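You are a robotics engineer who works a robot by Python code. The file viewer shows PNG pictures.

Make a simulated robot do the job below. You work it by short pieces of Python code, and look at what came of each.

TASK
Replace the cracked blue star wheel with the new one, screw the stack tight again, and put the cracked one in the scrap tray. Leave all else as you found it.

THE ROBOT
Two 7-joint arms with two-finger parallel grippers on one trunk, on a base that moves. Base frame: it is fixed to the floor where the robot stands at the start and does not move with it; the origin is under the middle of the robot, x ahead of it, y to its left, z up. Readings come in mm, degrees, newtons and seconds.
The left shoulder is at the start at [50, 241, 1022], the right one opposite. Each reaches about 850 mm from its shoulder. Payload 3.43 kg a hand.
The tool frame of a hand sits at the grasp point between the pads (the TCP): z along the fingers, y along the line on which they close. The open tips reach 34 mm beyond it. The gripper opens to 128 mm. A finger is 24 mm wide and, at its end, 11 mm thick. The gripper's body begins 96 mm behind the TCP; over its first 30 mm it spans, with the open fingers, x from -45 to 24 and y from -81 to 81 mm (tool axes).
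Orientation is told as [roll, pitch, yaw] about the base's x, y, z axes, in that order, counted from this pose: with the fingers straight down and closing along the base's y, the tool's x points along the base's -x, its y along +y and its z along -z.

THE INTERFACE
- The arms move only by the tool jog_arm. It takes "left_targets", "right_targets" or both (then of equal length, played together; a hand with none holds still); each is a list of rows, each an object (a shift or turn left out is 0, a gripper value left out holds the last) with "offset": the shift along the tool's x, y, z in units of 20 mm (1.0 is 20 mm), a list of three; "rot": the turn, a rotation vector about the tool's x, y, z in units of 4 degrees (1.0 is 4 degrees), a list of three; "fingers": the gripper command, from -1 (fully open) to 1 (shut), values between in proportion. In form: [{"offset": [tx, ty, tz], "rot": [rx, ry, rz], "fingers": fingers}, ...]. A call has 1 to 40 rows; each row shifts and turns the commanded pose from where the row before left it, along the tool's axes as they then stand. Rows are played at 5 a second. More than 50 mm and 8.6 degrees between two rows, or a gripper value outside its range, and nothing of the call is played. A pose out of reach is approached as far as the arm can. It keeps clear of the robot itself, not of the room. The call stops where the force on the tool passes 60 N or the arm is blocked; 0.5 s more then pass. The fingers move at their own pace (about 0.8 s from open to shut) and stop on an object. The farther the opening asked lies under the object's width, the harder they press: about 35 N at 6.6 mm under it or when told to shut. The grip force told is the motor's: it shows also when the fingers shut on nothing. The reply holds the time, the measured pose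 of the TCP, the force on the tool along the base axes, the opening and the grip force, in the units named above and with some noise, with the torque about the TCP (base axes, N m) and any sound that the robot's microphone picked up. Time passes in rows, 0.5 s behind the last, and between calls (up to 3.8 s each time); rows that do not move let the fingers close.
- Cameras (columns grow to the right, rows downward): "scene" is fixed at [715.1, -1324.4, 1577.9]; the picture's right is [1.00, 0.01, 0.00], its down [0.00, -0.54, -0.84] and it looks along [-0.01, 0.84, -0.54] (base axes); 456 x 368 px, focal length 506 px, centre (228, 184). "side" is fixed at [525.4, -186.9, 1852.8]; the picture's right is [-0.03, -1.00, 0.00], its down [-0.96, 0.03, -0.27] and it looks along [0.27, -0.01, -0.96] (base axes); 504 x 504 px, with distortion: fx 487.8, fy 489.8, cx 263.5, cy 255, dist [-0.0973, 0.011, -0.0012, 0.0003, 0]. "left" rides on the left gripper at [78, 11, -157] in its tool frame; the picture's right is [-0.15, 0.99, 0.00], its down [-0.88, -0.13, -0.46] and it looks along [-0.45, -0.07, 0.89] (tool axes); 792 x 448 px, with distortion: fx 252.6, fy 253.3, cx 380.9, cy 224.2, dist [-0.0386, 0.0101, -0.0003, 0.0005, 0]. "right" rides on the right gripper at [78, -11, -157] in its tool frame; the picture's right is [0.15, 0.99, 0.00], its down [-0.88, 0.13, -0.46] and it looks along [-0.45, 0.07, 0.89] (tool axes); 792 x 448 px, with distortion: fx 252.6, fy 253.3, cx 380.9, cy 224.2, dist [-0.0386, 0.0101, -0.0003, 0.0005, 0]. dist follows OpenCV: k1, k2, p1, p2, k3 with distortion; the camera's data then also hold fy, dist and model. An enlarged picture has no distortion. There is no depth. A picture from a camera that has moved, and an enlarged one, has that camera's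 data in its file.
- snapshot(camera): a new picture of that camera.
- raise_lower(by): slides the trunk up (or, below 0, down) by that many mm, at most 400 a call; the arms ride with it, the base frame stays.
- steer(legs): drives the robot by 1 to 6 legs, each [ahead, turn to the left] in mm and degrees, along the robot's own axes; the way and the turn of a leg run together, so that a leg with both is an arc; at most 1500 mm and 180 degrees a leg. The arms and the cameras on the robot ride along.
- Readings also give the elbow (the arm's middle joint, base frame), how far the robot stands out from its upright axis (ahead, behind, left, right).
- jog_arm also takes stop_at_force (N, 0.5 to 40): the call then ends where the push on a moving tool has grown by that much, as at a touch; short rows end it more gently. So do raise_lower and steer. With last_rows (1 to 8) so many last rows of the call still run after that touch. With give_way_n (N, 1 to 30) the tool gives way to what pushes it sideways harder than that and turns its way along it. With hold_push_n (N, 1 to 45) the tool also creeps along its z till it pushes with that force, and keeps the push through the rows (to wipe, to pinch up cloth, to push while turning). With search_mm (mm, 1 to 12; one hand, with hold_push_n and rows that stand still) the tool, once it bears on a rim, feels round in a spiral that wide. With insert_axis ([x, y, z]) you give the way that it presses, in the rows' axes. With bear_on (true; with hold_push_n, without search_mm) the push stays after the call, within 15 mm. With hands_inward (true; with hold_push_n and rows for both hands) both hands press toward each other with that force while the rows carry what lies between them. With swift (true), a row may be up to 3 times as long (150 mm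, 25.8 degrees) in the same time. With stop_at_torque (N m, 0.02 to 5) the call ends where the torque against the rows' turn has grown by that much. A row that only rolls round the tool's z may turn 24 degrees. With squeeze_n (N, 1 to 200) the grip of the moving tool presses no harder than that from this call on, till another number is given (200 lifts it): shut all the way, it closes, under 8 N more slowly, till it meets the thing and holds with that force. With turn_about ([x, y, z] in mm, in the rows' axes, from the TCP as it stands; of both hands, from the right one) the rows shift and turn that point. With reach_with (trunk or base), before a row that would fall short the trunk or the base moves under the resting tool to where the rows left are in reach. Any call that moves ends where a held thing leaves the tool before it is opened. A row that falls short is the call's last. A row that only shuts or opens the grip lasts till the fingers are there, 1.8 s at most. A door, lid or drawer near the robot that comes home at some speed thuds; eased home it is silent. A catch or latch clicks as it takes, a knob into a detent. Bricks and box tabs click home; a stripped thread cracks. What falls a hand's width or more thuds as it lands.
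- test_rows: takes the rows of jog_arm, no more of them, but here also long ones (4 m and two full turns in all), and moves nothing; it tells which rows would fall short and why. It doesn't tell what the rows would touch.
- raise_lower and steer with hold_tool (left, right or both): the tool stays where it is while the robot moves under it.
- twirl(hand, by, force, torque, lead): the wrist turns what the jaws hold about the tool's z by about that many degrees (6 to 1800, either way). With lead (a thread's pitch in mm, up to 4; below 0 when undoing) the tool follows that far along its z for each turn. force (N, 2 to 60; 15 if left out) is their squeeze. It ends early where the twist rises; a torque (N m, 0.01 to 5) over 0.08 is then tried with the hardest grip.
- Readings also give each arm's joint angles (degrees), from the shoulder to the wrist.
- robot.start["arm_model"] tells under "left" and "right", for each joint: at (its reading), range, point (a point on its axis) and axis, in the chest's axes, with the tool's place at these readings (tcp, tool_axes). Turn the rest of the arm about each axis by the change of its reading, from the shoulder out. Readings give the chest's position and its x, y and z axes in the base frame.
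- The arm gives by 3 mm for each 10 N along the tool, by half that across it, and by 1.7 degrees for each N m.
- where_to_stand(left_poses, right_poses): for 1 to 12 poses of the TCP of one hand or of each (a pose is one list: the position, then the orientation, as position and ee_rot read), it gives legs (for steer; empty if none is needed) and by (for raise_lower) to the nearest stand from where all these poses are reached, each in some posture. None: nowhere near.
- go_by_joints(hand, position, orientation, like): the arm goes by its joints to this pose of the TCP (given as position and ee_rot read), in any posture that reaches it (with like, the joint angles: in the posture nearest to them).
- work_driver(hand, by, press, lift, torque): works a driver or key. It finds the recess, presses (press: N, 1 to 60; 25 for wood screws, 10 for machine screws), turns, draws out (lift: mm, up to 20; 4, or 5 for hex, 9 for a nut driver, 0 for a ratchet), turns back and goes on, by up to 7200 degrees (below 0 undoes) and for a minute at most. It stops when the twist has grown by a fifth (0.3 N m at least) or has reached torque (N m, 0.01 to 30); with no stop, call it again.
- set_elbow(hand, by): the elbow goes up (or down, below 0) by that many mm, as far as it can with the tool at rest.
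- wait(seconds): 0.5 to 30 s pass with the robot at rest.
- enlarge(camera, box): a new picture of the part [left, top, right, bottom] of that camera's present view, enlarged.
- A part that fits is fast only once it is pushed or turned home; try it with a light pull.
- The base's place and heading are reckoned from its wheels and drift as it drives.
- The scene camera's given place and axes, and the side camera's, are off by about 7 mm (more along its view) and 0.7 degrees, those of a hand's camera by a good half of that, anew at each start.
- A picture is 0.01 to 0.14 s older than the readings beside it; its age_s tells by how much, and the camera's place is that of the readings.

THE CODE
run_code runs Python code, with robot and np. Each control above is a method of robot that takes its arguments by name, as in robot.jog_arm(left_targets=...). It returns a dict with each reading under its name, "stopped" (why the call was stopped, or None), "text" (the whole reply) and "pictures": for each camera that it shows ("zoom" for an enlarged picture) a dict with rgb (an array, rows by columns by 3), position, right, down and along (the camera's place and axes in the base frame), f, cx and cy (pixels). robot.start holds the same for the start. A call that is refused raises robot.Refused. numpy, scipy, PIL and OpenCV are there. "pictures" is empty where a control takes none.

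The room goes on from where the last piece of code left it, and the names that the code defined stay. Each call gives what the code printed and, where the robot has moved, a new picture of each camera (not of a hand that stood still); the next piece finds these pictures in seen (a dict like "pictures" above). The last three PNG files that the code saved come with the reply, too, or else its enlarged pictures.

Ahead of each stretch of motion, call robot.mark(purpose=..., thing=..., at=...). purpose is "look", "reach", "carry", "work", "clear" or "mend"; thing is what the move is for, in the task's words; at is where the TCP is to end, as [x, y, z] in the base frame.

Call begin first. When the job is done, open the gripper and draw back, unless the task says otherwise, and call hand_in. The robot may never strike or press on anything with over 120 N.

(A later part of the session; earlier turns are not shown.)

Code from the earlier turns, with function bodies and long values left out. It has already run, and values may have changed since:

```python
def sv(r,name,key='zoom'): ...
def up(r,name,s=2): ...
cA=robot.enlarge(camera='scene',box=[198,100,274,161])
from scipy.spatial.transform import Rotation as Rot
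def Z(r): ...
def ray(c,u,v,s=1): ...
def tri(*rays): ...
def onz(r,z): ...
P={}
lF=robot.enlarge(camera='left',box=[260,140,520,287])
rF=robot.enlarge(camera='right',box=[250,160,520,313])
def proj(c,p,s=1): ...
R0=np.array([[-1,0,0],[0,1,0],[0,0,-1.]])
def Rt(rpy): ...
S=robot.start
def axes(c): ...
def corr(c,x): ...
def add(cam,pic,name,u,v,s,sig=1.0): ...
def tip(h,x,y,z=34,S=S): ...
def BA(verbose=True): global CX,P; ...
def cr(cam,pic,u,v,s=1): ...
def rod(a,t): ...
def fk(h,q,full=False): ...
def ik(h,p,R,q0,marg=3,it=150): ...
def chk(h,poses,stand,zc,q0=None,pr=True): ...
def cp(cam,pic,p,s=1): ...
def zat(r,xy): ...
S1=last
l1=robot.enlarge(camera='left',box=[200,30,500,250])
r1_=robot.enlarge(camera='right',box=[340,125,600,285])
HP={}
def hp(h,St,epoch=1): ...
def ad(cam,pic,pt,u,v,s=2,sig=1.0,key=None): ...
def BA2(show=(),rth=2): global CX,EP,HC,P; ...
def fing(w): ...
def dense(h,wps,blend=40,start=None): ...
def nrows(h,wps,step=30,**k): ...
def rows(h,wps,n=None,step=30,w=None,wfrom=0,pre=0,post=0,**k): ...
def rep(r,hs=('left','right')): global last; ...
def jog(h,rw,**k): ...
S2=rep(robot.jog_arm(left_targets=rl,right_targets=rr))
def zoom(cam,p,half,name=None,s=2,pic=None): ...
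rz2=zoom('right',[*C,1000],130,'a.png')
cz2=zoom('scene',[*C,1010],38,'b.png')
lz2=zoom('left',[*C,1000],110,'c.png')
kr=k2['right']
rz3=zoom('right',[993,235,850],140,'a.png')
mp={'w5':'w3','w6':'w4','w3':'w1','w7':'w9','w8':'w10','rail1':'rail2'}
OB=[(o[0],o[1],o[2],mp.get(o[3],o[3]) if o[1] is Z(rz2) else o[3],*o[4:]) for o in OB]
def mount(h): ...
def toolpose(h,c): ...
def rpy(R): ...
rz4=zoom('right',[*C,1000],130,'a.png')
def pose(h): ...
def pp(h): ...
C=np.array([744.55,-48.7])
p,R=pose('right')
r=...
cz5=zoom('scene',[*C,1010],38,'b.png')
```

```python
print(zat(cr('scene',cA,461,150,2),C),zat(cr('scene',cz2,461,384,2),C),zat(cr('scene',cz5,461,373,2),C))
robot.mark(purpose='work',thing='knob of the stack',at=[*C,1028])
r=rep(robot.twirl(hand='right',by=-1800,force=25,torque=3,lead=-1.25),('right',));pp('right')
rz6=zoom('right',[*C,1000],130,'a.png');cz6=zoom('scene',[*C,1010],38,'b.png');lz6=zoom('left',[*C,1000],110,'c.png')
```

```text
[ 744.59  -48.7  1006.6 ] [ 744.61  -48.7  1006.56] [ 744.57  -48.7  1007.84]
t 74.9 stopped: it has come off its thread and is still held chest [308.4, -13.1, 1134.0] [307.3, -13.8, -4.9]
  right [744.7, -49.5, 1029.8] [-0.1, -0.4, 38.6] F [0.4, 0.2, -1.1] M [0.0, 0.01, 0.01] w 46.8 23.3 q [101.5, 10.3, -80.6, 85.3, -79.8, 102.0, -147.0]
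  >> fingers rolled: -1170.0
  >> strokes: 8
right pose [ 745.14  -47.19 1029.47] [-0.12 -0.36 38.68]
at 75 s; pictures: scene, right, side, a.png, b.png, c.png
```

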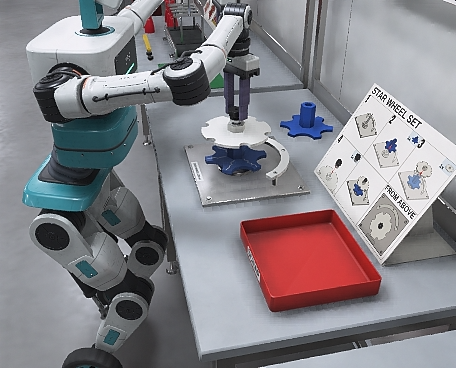

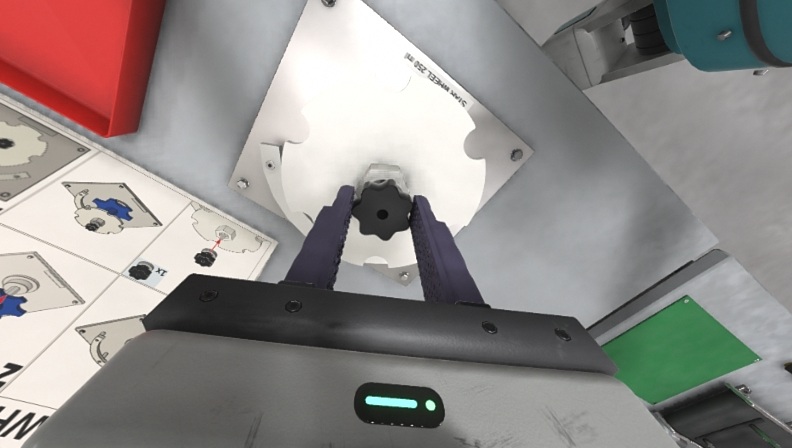

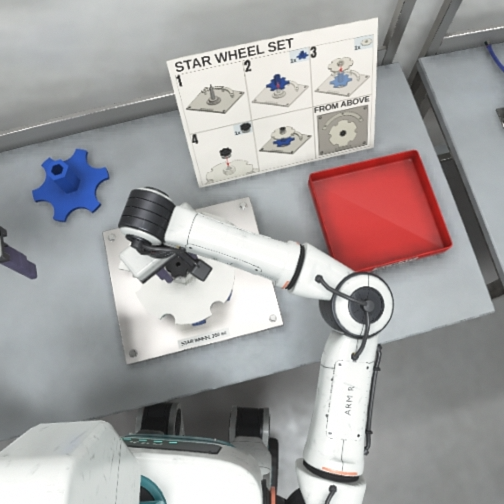

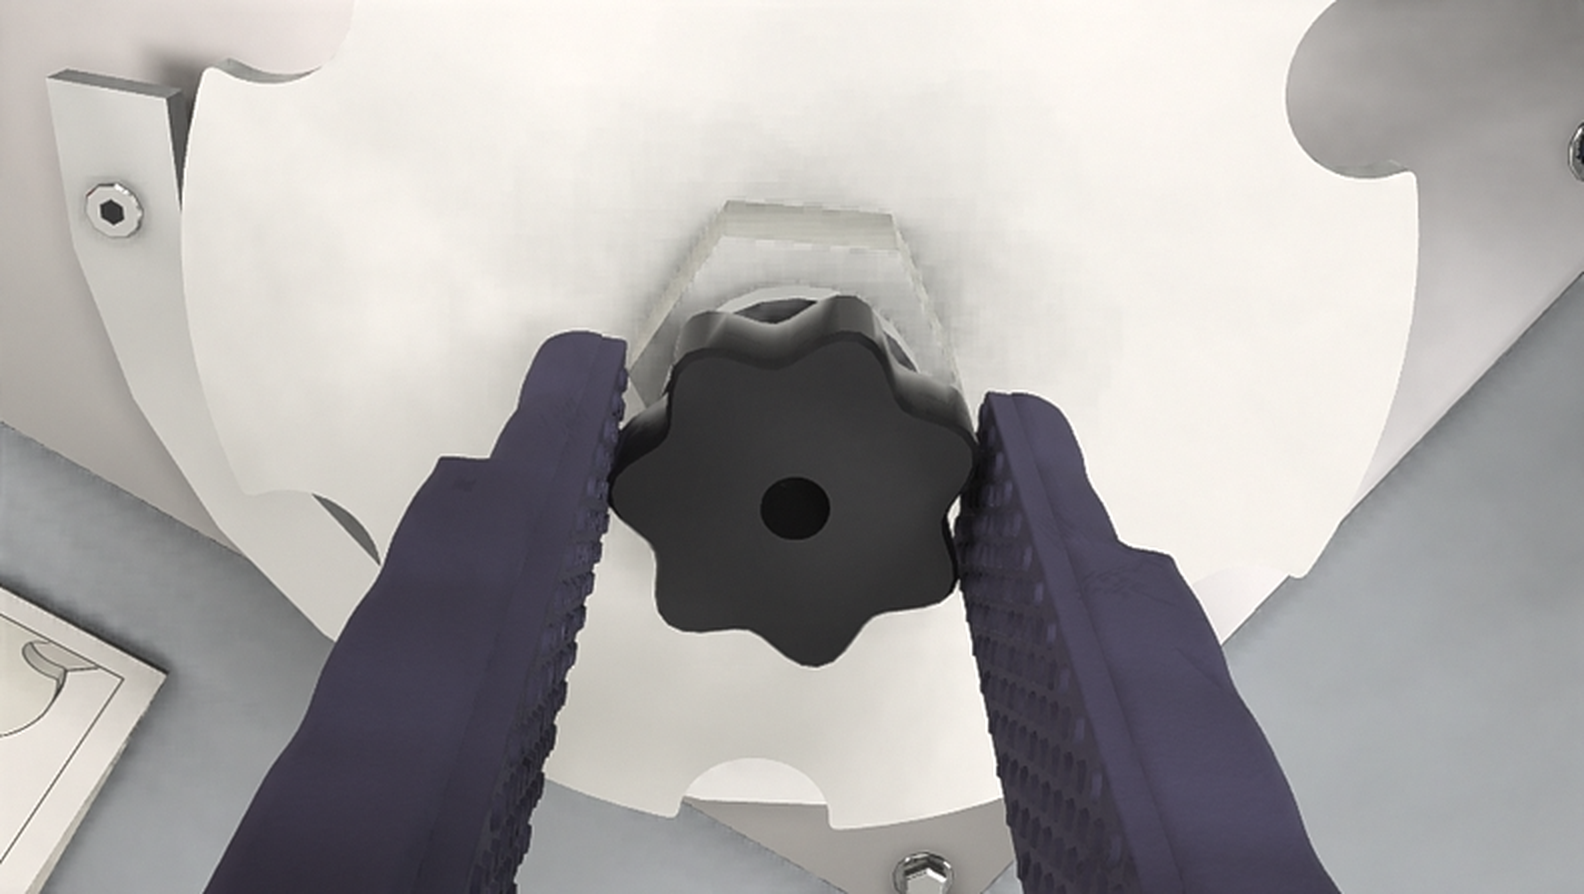

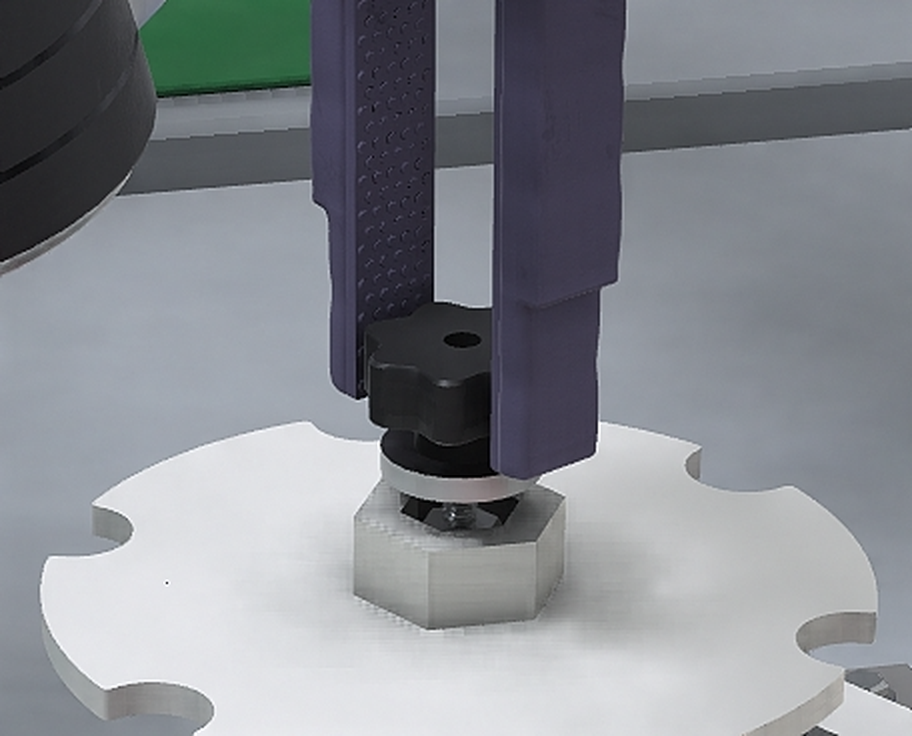

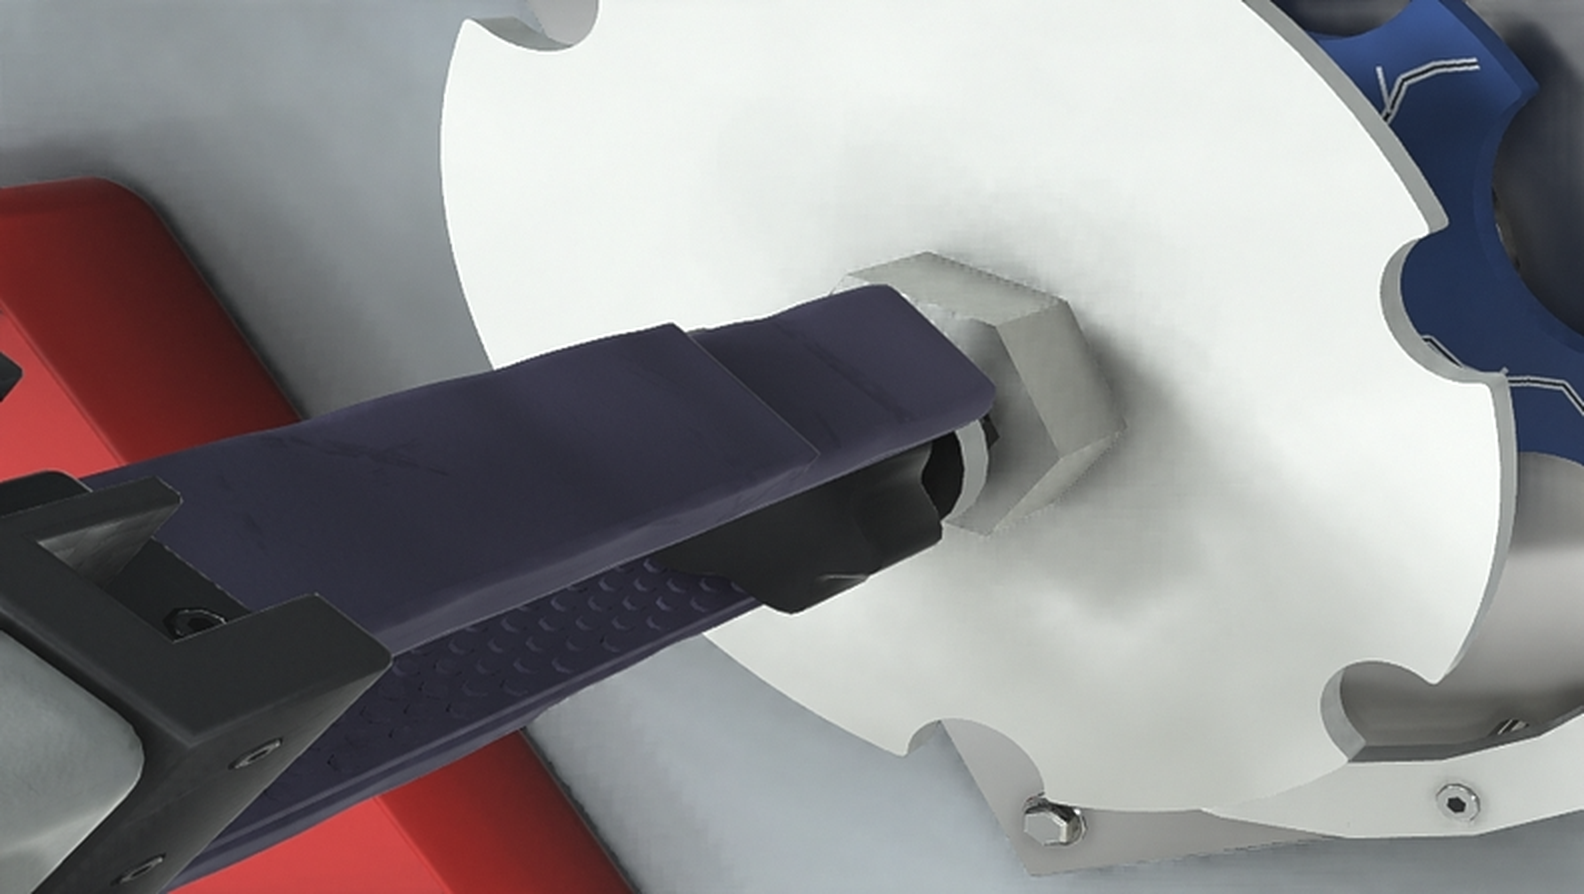

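```python
p,R=pose('right');kt=zat(cr('scene',cz6,462,340,2),C);print(kt,'knob top in tool',R.T@(onz(cr('right',rz6,795,508,2),kt[2])-p),R.T@(kt-p))
KP=np.array([680.,-310.])
robot.mark(purpose='carry',thing='knob of the stack',at=[*KP,866])
w=[[p[0],p[1],1068,0,0,38.6,18],[*KP,1010,0,0,0,70],[*KP,874,0,0,0]]
rw=rows('right',w,step=30);print(len(rw),robot.test_rows(right_targets=rw)['text'])
r=jog('right',rw);pp('right')
if not r['stopped']:
    r=jog('right',rows('right',[[*KP,862,0,0,0]],n=6),stop_at_force=3);pp('right')
cz7=zoom('scene',[*KP,850],38,'a.png');sz7=zoom('side',[*C,975],42,'b.png');lz7=zoom('left',[*C,975],80,'c.png')
```

```text
[ 744.69  -48.7  1015.99] knob top in tool [ 0.67 -0.21 13.47] [ 1.38 -0.87 13.47]
19 every row is in reach
t 79.0 stopped: None chest [307.2, -13.2, 1130.5] [307.3, -13.8, -4.9]
  right [679.6, -311.3, 875.6] [0.1, 0.0, 0.1] F [0.3, -0.1, -0.8] M [-0.07, -0.03, 0.01] w 46.8 34.5 q [90.0, 61.2, -94.0, 118.0, -91.8, 86.4, -128.5]
  >> right joints allow a turn about the tool's z of: [300.0, -40.0]
right pose [ 680.45 -311.5   872.32] [0.12 0.   0.19]
t 81.0 stopped: stopped in row 6 (right hand): the force on the tool changed by as much as was asked; the commanded pose now lies on the row's line, as far along as the tool got chest [307.1, -13.2, 1130.4] [307.3, -13.8, -4.9]
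  right [679.4, -311.5, 864.6] [0.1, 0.0, -0.2] F [-0.9, 1.0, 0.2] M [0.03, 0.01, -0.01] w 46.8 34.5 q [88.9, 61.1, -94.4, 117.9, -92.8, 85.4, -128.0]
  >> right joints allow a turn about the tool's z of: [300.0, -40.0]
  >> stopped in row 6 (right hand): the force on the tool changed by as much as was asked; the commanded pose now lies on the row's line, as far along as the tool got
right pose [ 679.48 -310.87  864.96] [ 0.22  0.14 -0.28]
at 81 s; pictures: scene, right, side, a.png, b.png, c.png
```

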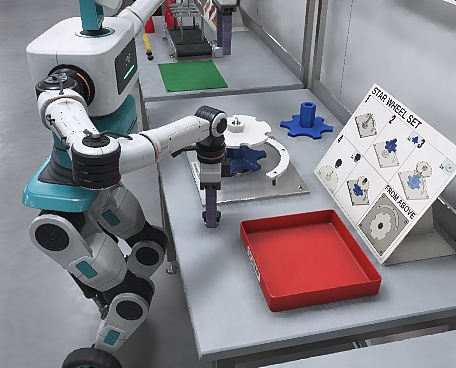

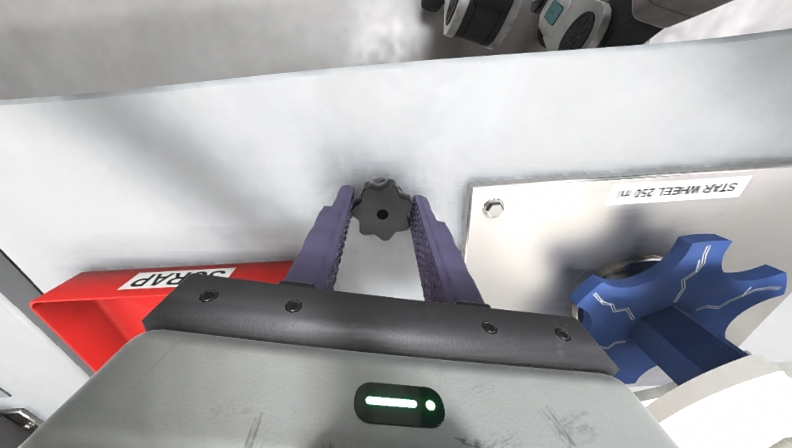

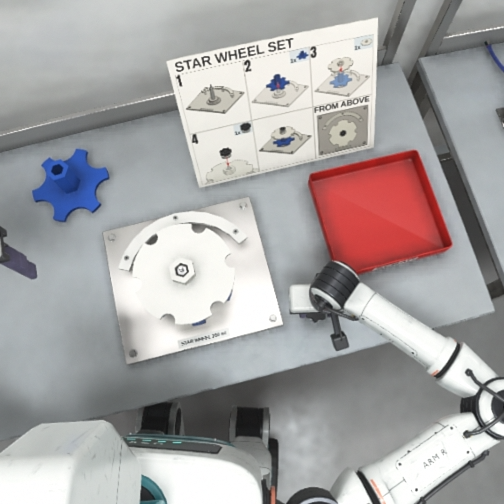

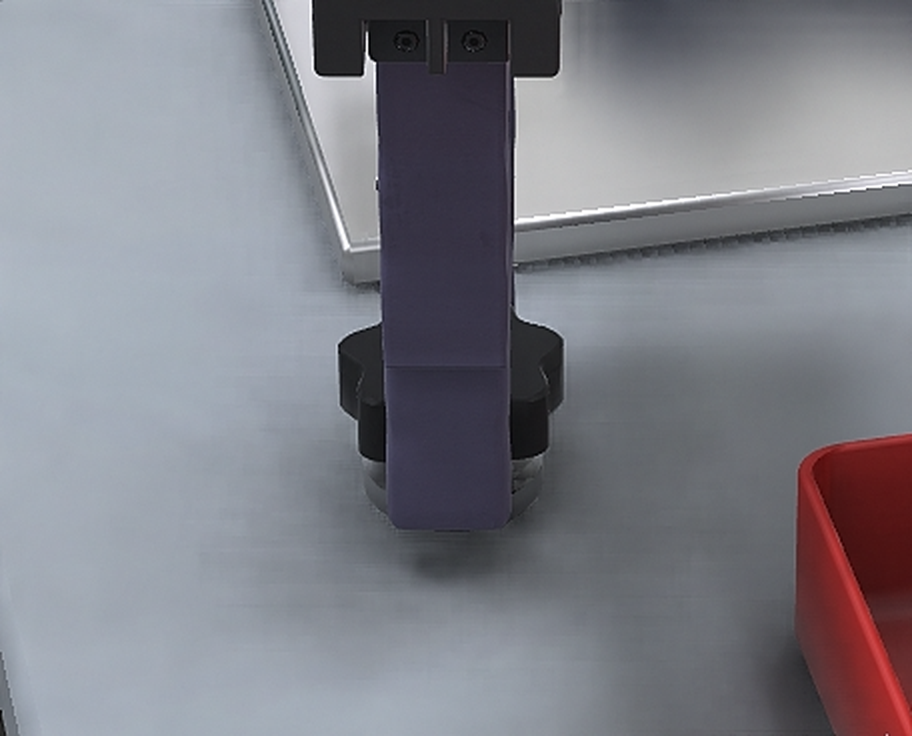

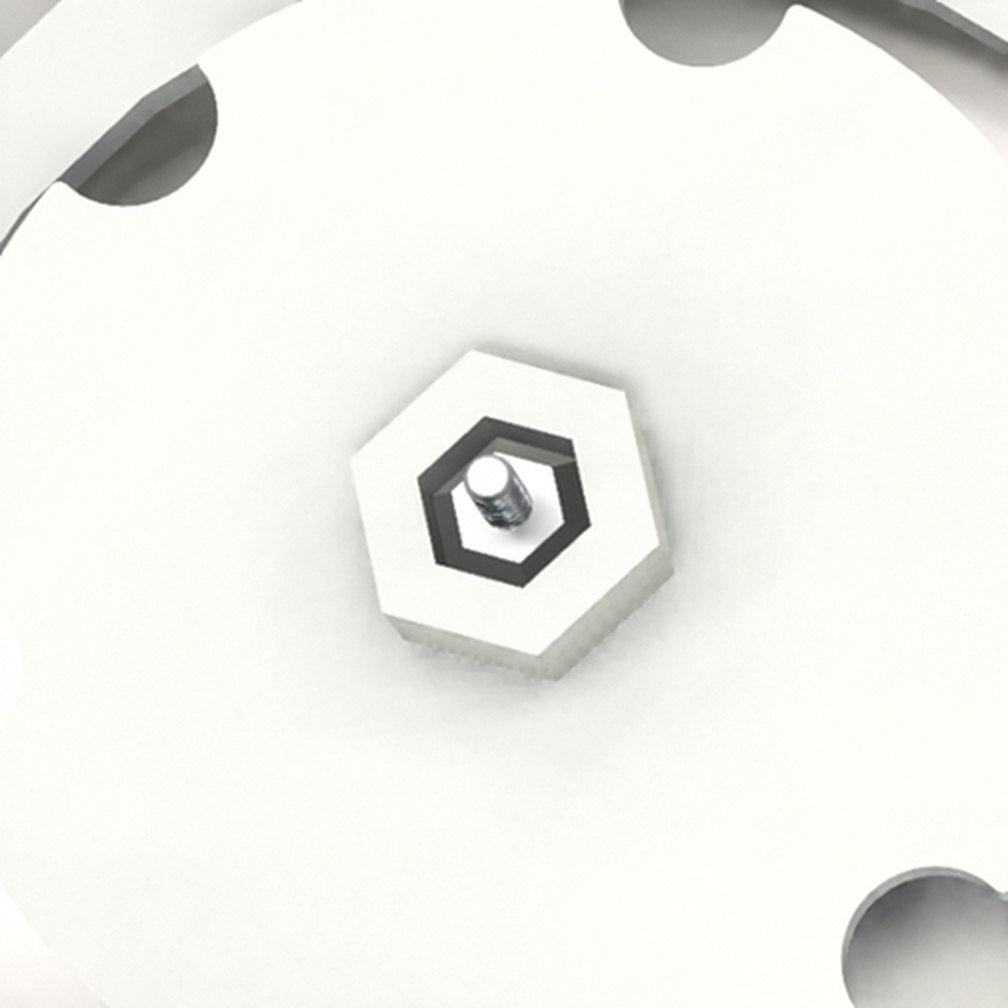

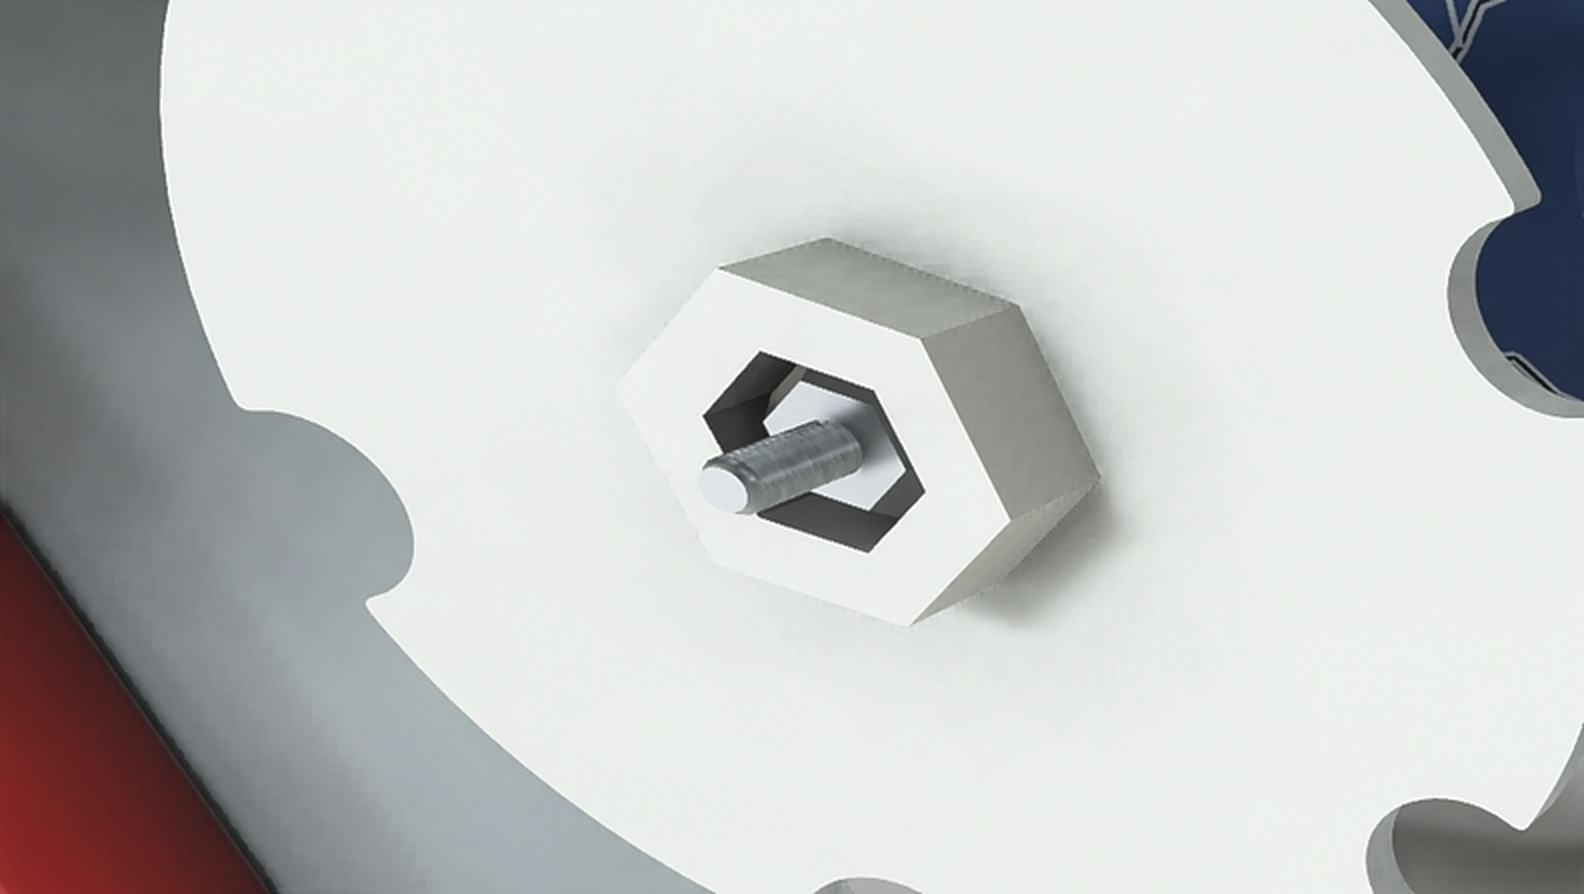

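```python
def hexfit(pts):
    pts=np.array(pts);c=pts.mean(0);d=pts-c;a=np.arctan2(d[:,1],d[:,0]);return c,np.hypot(d[:,0],d[:,1]).mean()*np.sqrt(3),np.degrees(np.angle(np.exp(6j*a).mean()))/6
print('stud',tri(cr('side',sz7,488,477,2),cr('left',lz7,723,490,2)))
print('bore',hexfit([tri(cr('side',sz7,*a,2),cr('left',lz7,*b,2))[0] for a,b in(((485,416),(869,553)),((571,439),(759,517)),((591,525),(702,415)),((523,588),(759,351)),((437,564),(875,389)),((417,478),(926,491)))]))
print('outer',hexfit([onz(cr('side',sz7,*a,2),974.2) for a in((471,349),(625,391),(660,546),(538,656),(384,613),(350,459))]))
print('shaft top',[tri(cr('side',sz7,*a,2),cr('left',lz7,*b,2))[0] for a,b in(((565,523),(763,423)),((520,563),(800,381)),((451,494),(906,472)))])
KS=pose('right')
robot.mark(purpose='clear',thing='knob of the stack',at=[690,-300,1010])
rr=[{'fingers':fing(68)}]+rows('right',[[*KS[0][:2],930,0,0,0,25],[690,-300,1010,0,-10,8]])
r=jog('right',rr)
robot.mark(purpose='reach',thing='white star wheel',at=[*C,991])
rl=rows('left',[[*C,1075,0,0,12.3,40],[*C,1015,0,0,12.3]],w=62)
print(robot.test_rows(left_targets=rl)['text'])
r=jog('left',rl);pp('left')
lz8=zoom('left',[*C,975],110,'a.png');rz8=zoom('right',[*C,975],110,'b.png');cz8=zoom('scene',[*C,975],38,'c.png')
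```

```text
stud (array([744.81, -48.39, 990.08]), [0.1, 0.1])
bore (array([744.83, -48.33, 973.9 ]), np.float64(24.609181194085178), np.float64(12.475278762772554))
outer (array([744.68, -48.49, 974.2 ]), np.float64(43.894946840328494), np.float64(12.278192813905067))
shaft top [array([742.1 , -57.26, 970.16]), array([735.84, -50.32, 970.29]), array([747.52, -39.46, 970.45])]
t 83.7 stopped: None chest [307.2, -13.2, 1130.7] [307.3, -13.8, -4.9]
  right [689.7, -298.0, 1010.3] [-0.4, -9.9, 8.2] F [0.2, 0.3, -0.4] M [-0.01, 0.02, 0.0] w 67.9 0.1 q [103.6, 61.5, -83.0, 121.0, -82.1, 96.3, -133.1]
  >> right joints allow a turn about the tool's z of: [300.0, -40.0]
every row is in reach
t 86.6 stopped: None chest [307.2, -13.2, 1130.4] [307.3, -13.8, -4.9]
  left [746.5, -48.9, 1014.1] [-0.1, 0.2, 12.1] F [0.2, -0.5, 0.6] M [0.02, 0.01, 0.0] w 61.6 0.0 q [119.4, 10.9, -105.7, 87.0, -60.4, 82.9, -92.3]
  >> left joints allow a turn about the tool's z of: [80.0, -290.0]
left pose [ 745.92  -49.97 1015.36] [-0.19  0.13 12.12]
at 87 s; pictures: scene, right, left, side, a.png, b.png, c.png
```

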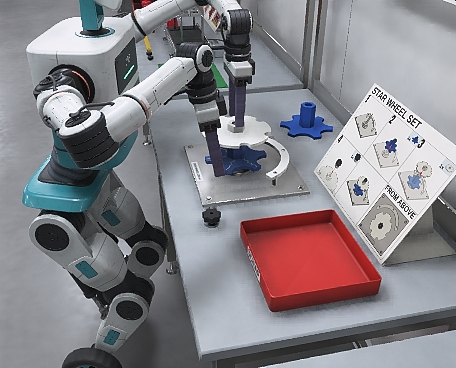

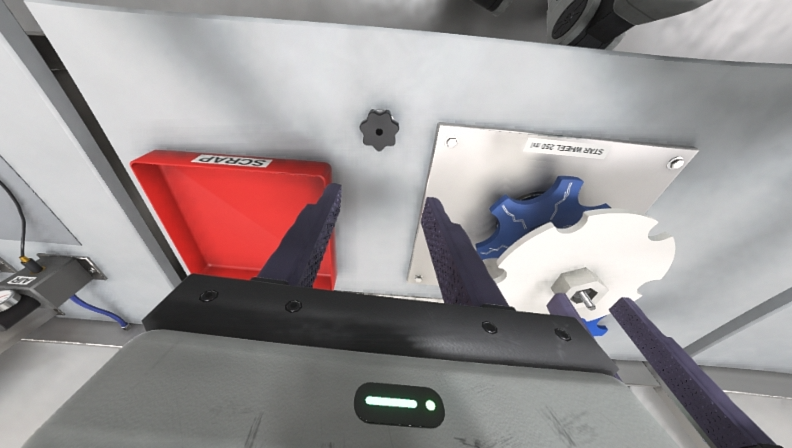

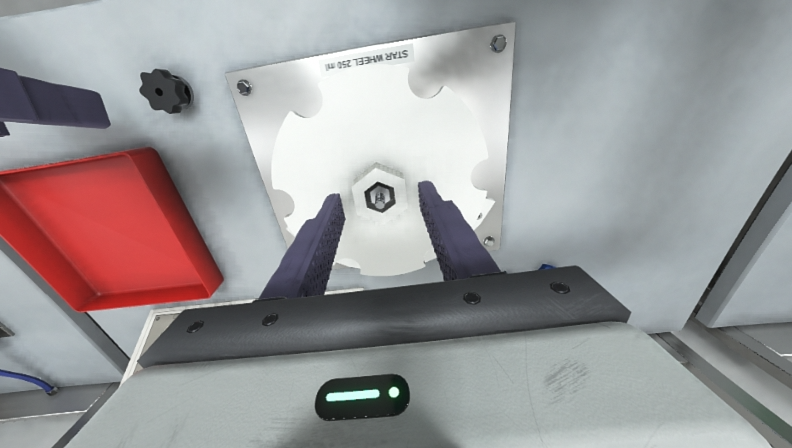

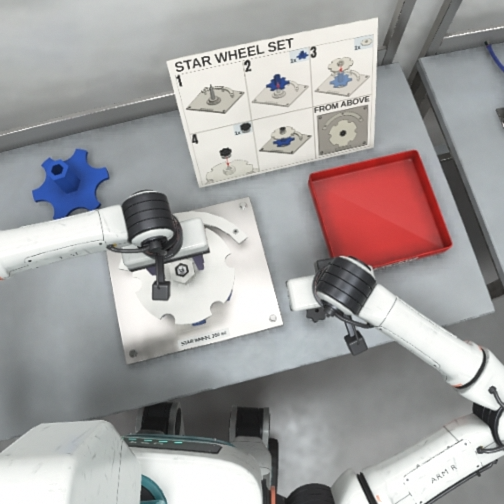

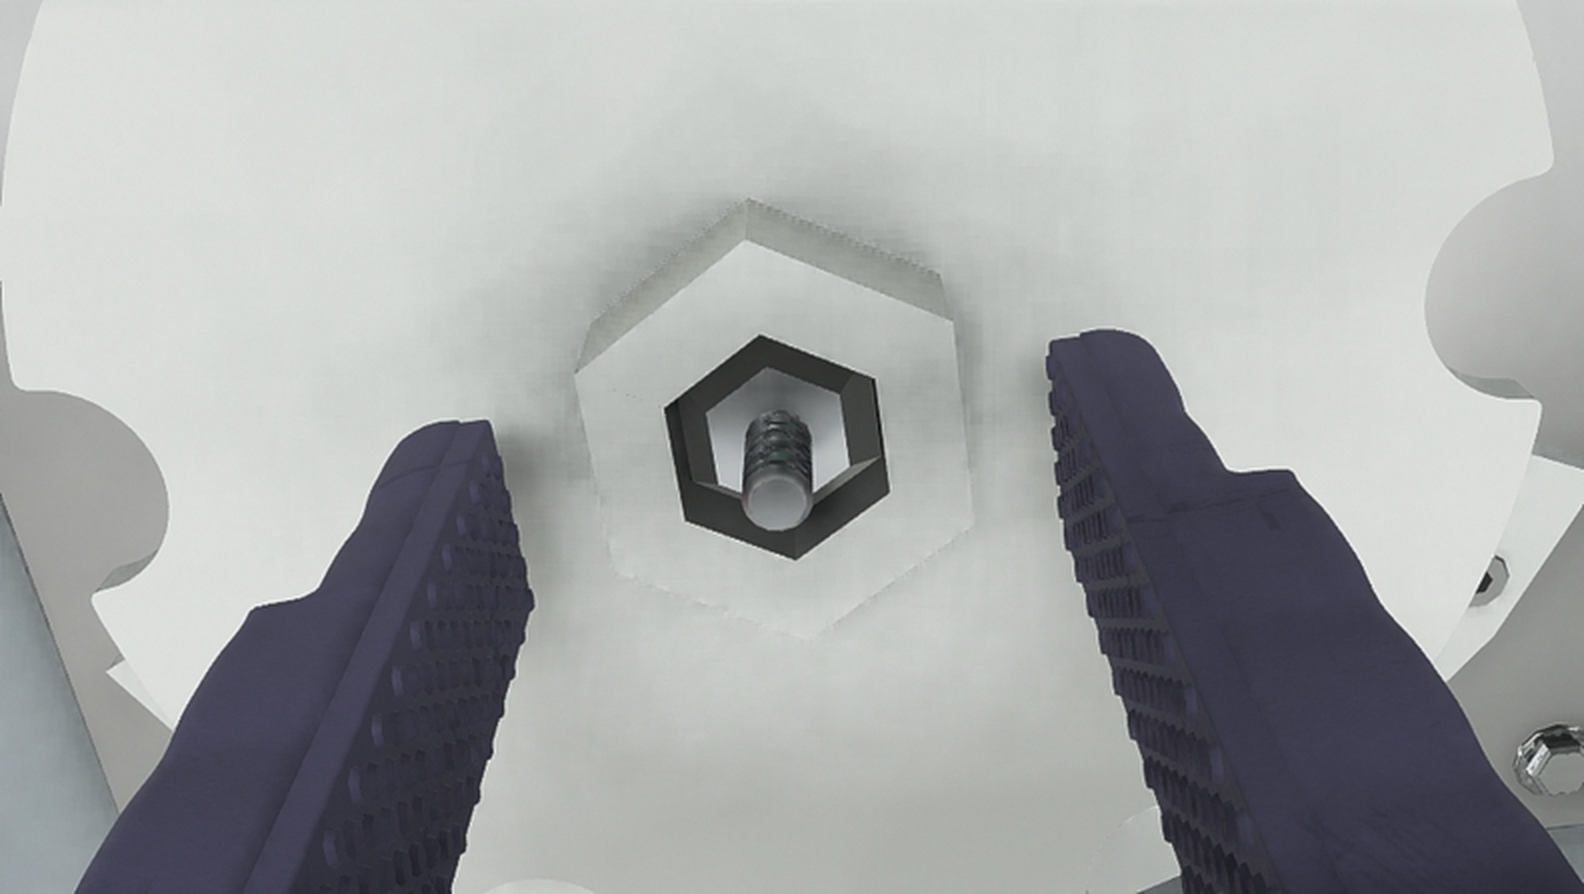

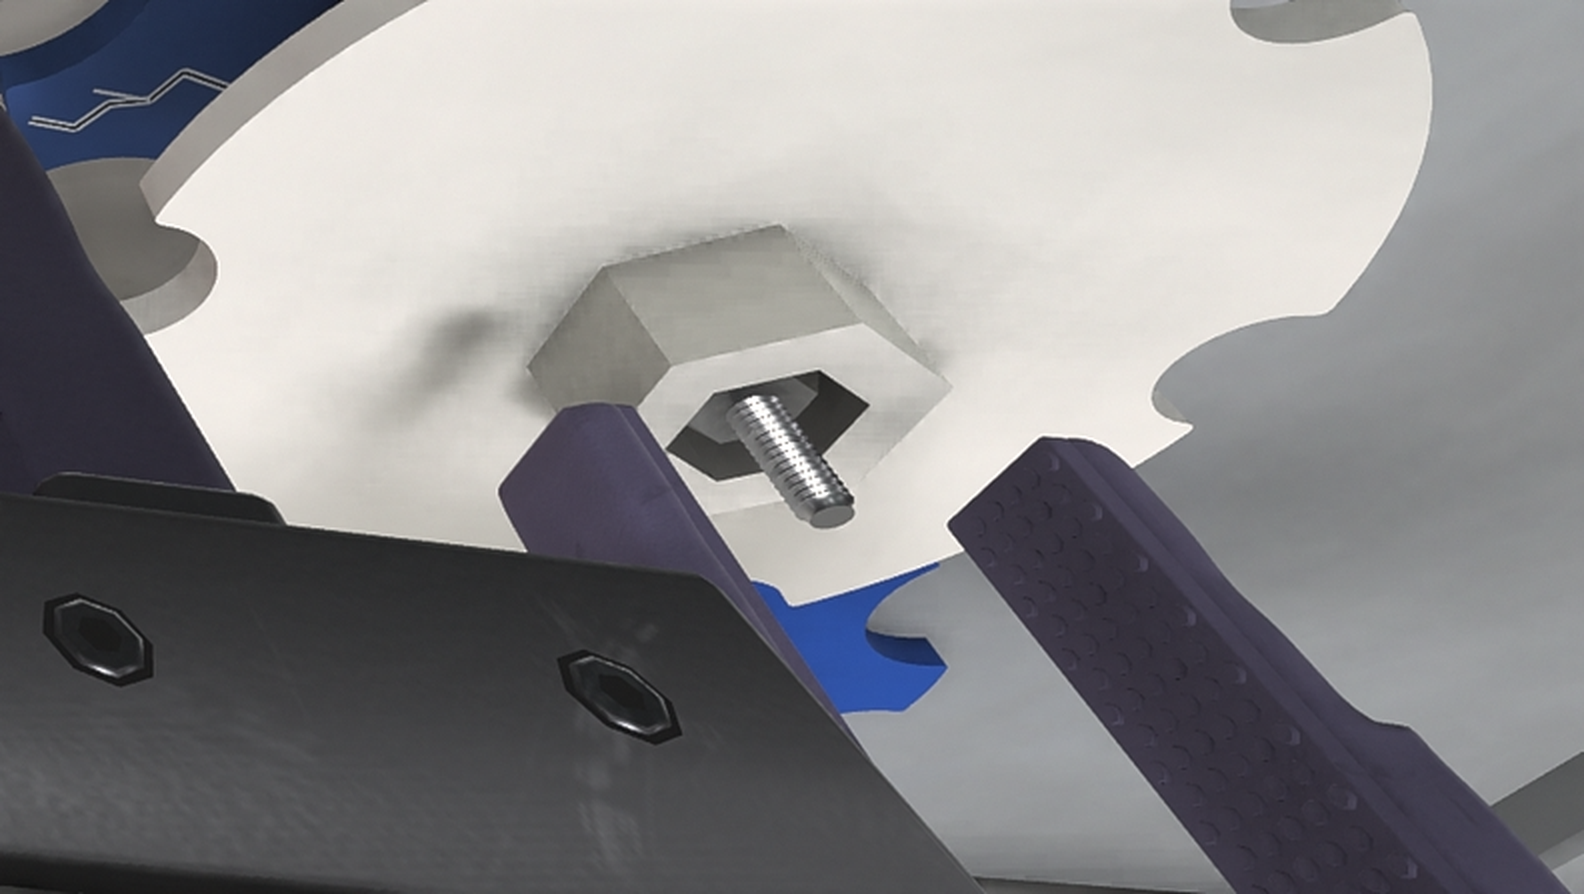

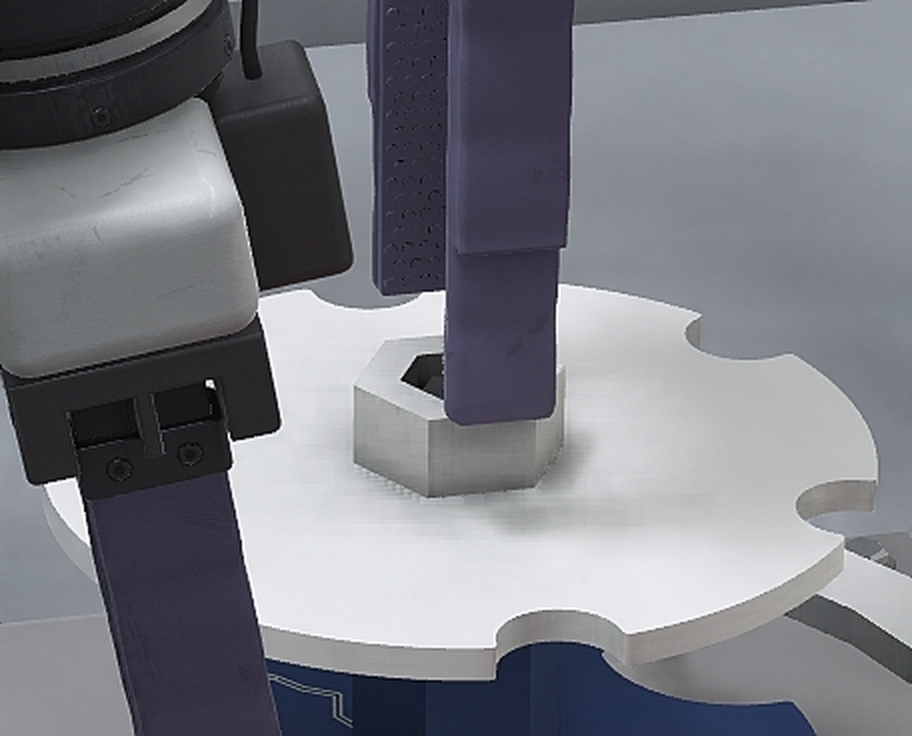

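```python
print(onz(cr('left',lz8,777,502,2),990.1),tri(cr('left',lz8,777,502,2),cr('right',rz8,831,516,2)))
hf=hexfit([onz(cr('left',lz8,*a,2),974) for a in((760,334),(876,379),(890,490),(796,561),(685,521),(664,408))]);print(hf)
c=hf[0][:2];assert np.linalg.norm(c-C)<2
r=jog('left',rows('left',[[*c,991.5,0,0,12.4]],n=3)+[{'fingers':1}]);WG=pp('left')
lz9=zoom('left',[*C,975],110,'a.png');cz9=zoom('scene',[*C,975],38,'b.png')
```

```text
[745.18 -50.71 990.1 ] (array([745.46, -50.54, 988.28]), [0.5, 0.5])
(array([745.39, -50.63, 974.  ]), np.float64(24.680373237718502), np.float64(12.414315395031702))
Traceback (most recent call last):
  File "code27", line 4, in <module>
    c=hf[0][:2];assert np.linalg.norm(c-C)<2
                       ^^^^^^^^^^^^^^^^^^^^^
AssertionError
at 87 s; pictures: none, as the robot has not moved
```

```python
r=jog('left',rows('left',[[*c,991,0,0,12.4]],n=3)+[{'fingers':1}]);WG=pp('left')
lz9=zoom('left',[*C,975],110,'a.png');cz9=zoom('scene',[*C,975],38,'b.png')
```

```text
t 88.8 stopped: None chest [307.2, -13.2, 1130.4] [307.3, -13.8, -4.9]
  left [745.3, -50.1, 990.2] [0.4, 0.1, 12.6] F [0.0, 1.0, 0.9] M [-0.02, -0.01, -0.02] w 43.3 34.7 q [117.4, 10.6, -107.1, 88.5, -62.4, 80.6, -90.6]
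  >> left joints allow a turn about the tool's z of: [80.0, -290.0]
left pose [745.86 -50.77 990.46] [ 0.29 -0.01 12.64]
at 89 s; pictures: scene, left, side, a.png, b.png
```

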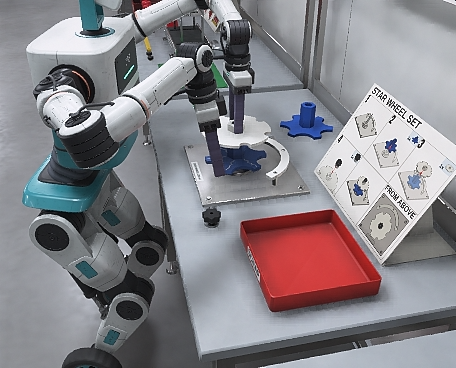

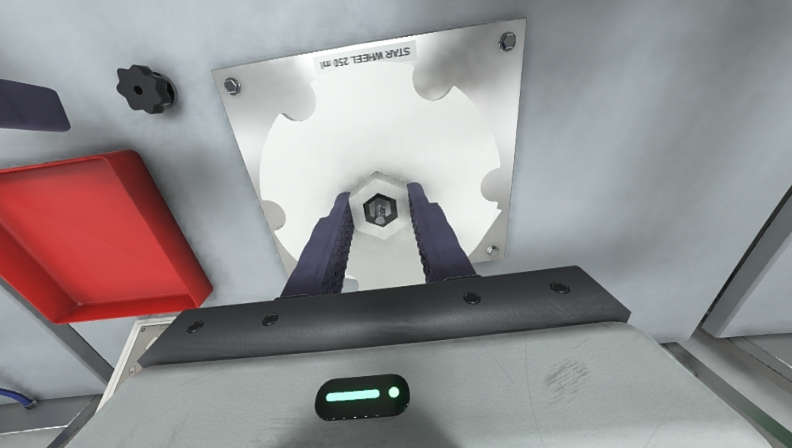

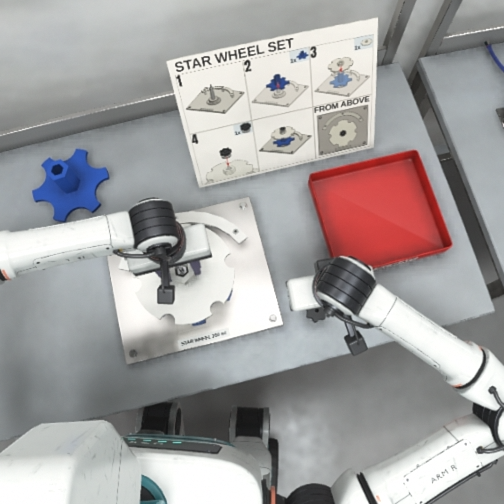

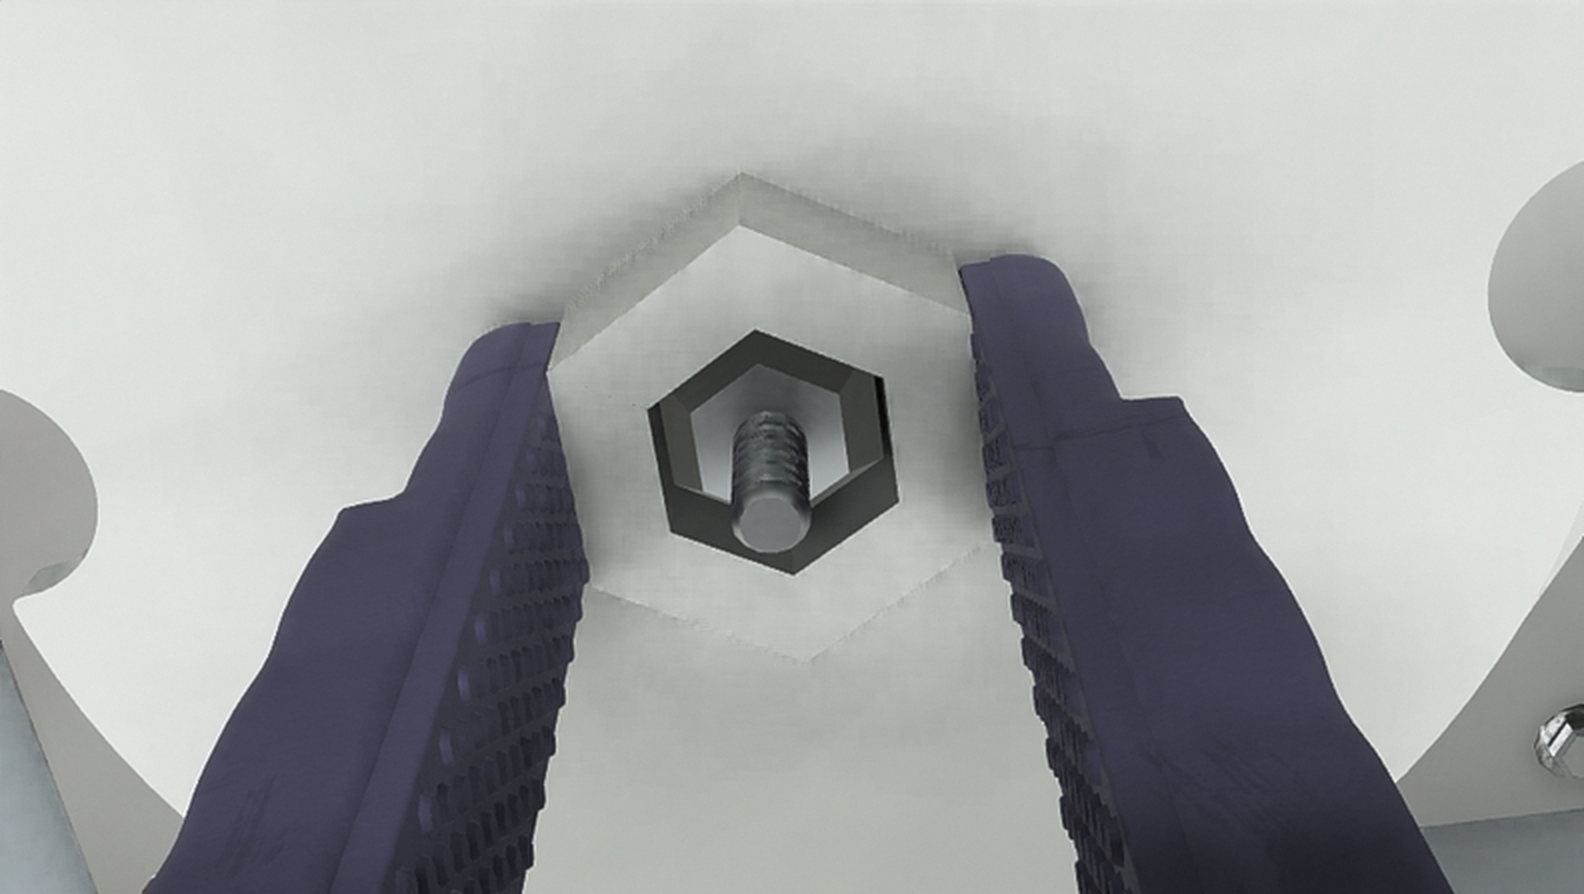

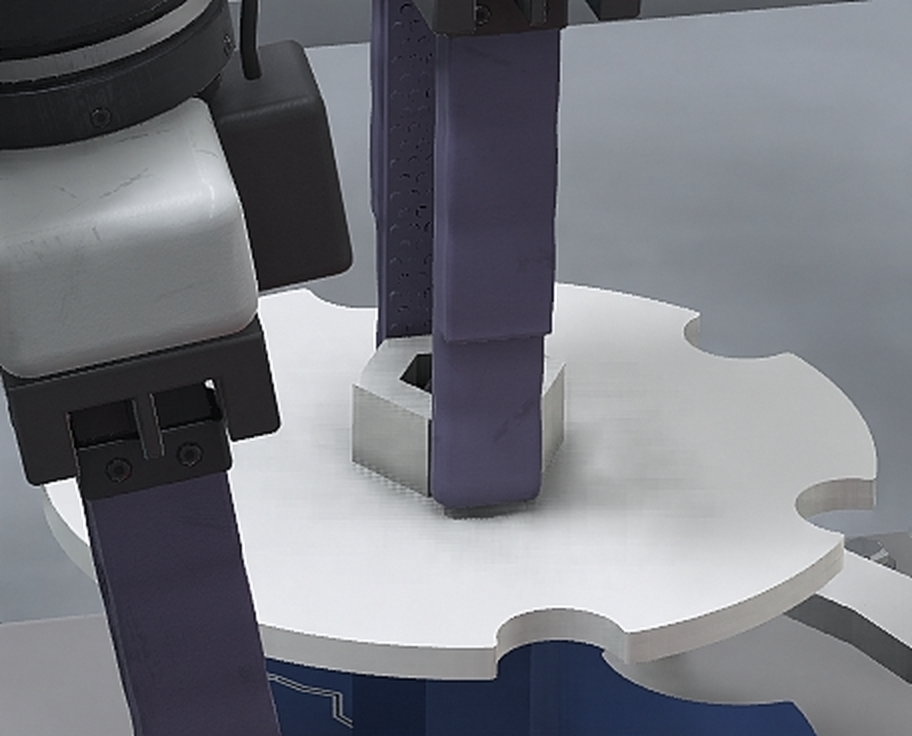

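```python
WP=np.array([730.,260.]);p,R=pose('left')
robot.mark(purpose='carry',thing='white star wheel',at=[*WP,864])
a=rows('left',[[p[0],p[1],1050,0,0,12.5]],n=6)
b=rows('left',[[p[0],p[1]+10,1064,0,0,12.5,8],[732,235,1040,0,0,12.5,70],[*WP,874,0,0,12.5]],start=(np.array([p[0],p[1],1050]),Rt([0,0,12.5])))
print(len(a+b),robot.test_rows(left_targets=a+b)['text'])
r=jog('left',a+b);pp('left')
if not r['stopped']:
    r=jog('left',rows('left',[[*WP,859,0,0,12.5]],n=6),stop_at_force=3);WS=pp('left')
cz10=zoom('scene',[*WP,850],50,'a.png');sz10=zoom('side',[*C,950],50,'b.png');rz10=zoom('right',[*C,940],110,'c.png')
```

```text
23 every row is in reach
t 93.9 stopped: None chest [308.0, -14.0, 1132.0] [307.3, -13.8, -4.9]
  left [728.7, 261.5, 872.1] [-0.1, 0.0, 12.6] F [1.1, 0.1, -2.2] M [-0.02, 0.02, 0.0] w 43.3 34.7 q [114.1, 66.1, -122.6, 117.6, -86.2, 76.4, -113.7]
  >> left joints allow a turn about the tool's z of: [50.0, -280.0]
left pose [727.43 261.91 872.9 ] [-0.06  0.08 12.55]
t 95.5 stopped: stopped in row 6 (left hand): the force on the tool changed by as much as was asked; the commanded pose now lies on the row's line, as far along as the tool got chest [308.1, -14.0, 1131.9] [307.3, -13.8, -4.9]
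  left [731.0, 261.0, 864.5] [0.1, 0.2, 12.8] F [-0.2, 0.1, -2.3] M [0.03, -0.04, -0.01] w 43.3 34.7 q [112.6, 65.1, -122.8, 116.7, -86.9, 75.2, -113.4]
  >> left joints allow a turn about the tool's z of: [50.0, -280.0]
  >> stopped in row 6 (left hand): the force on the tool changed by as much as was asked; the commanded pose now lies on the row's line, as far along as the tool got
left pose [730.74 260.3  865.03] [ 0.06  0.12 12.68]
at 96 s; pictures: scene, left, side, a.png, b.png, c.png
```

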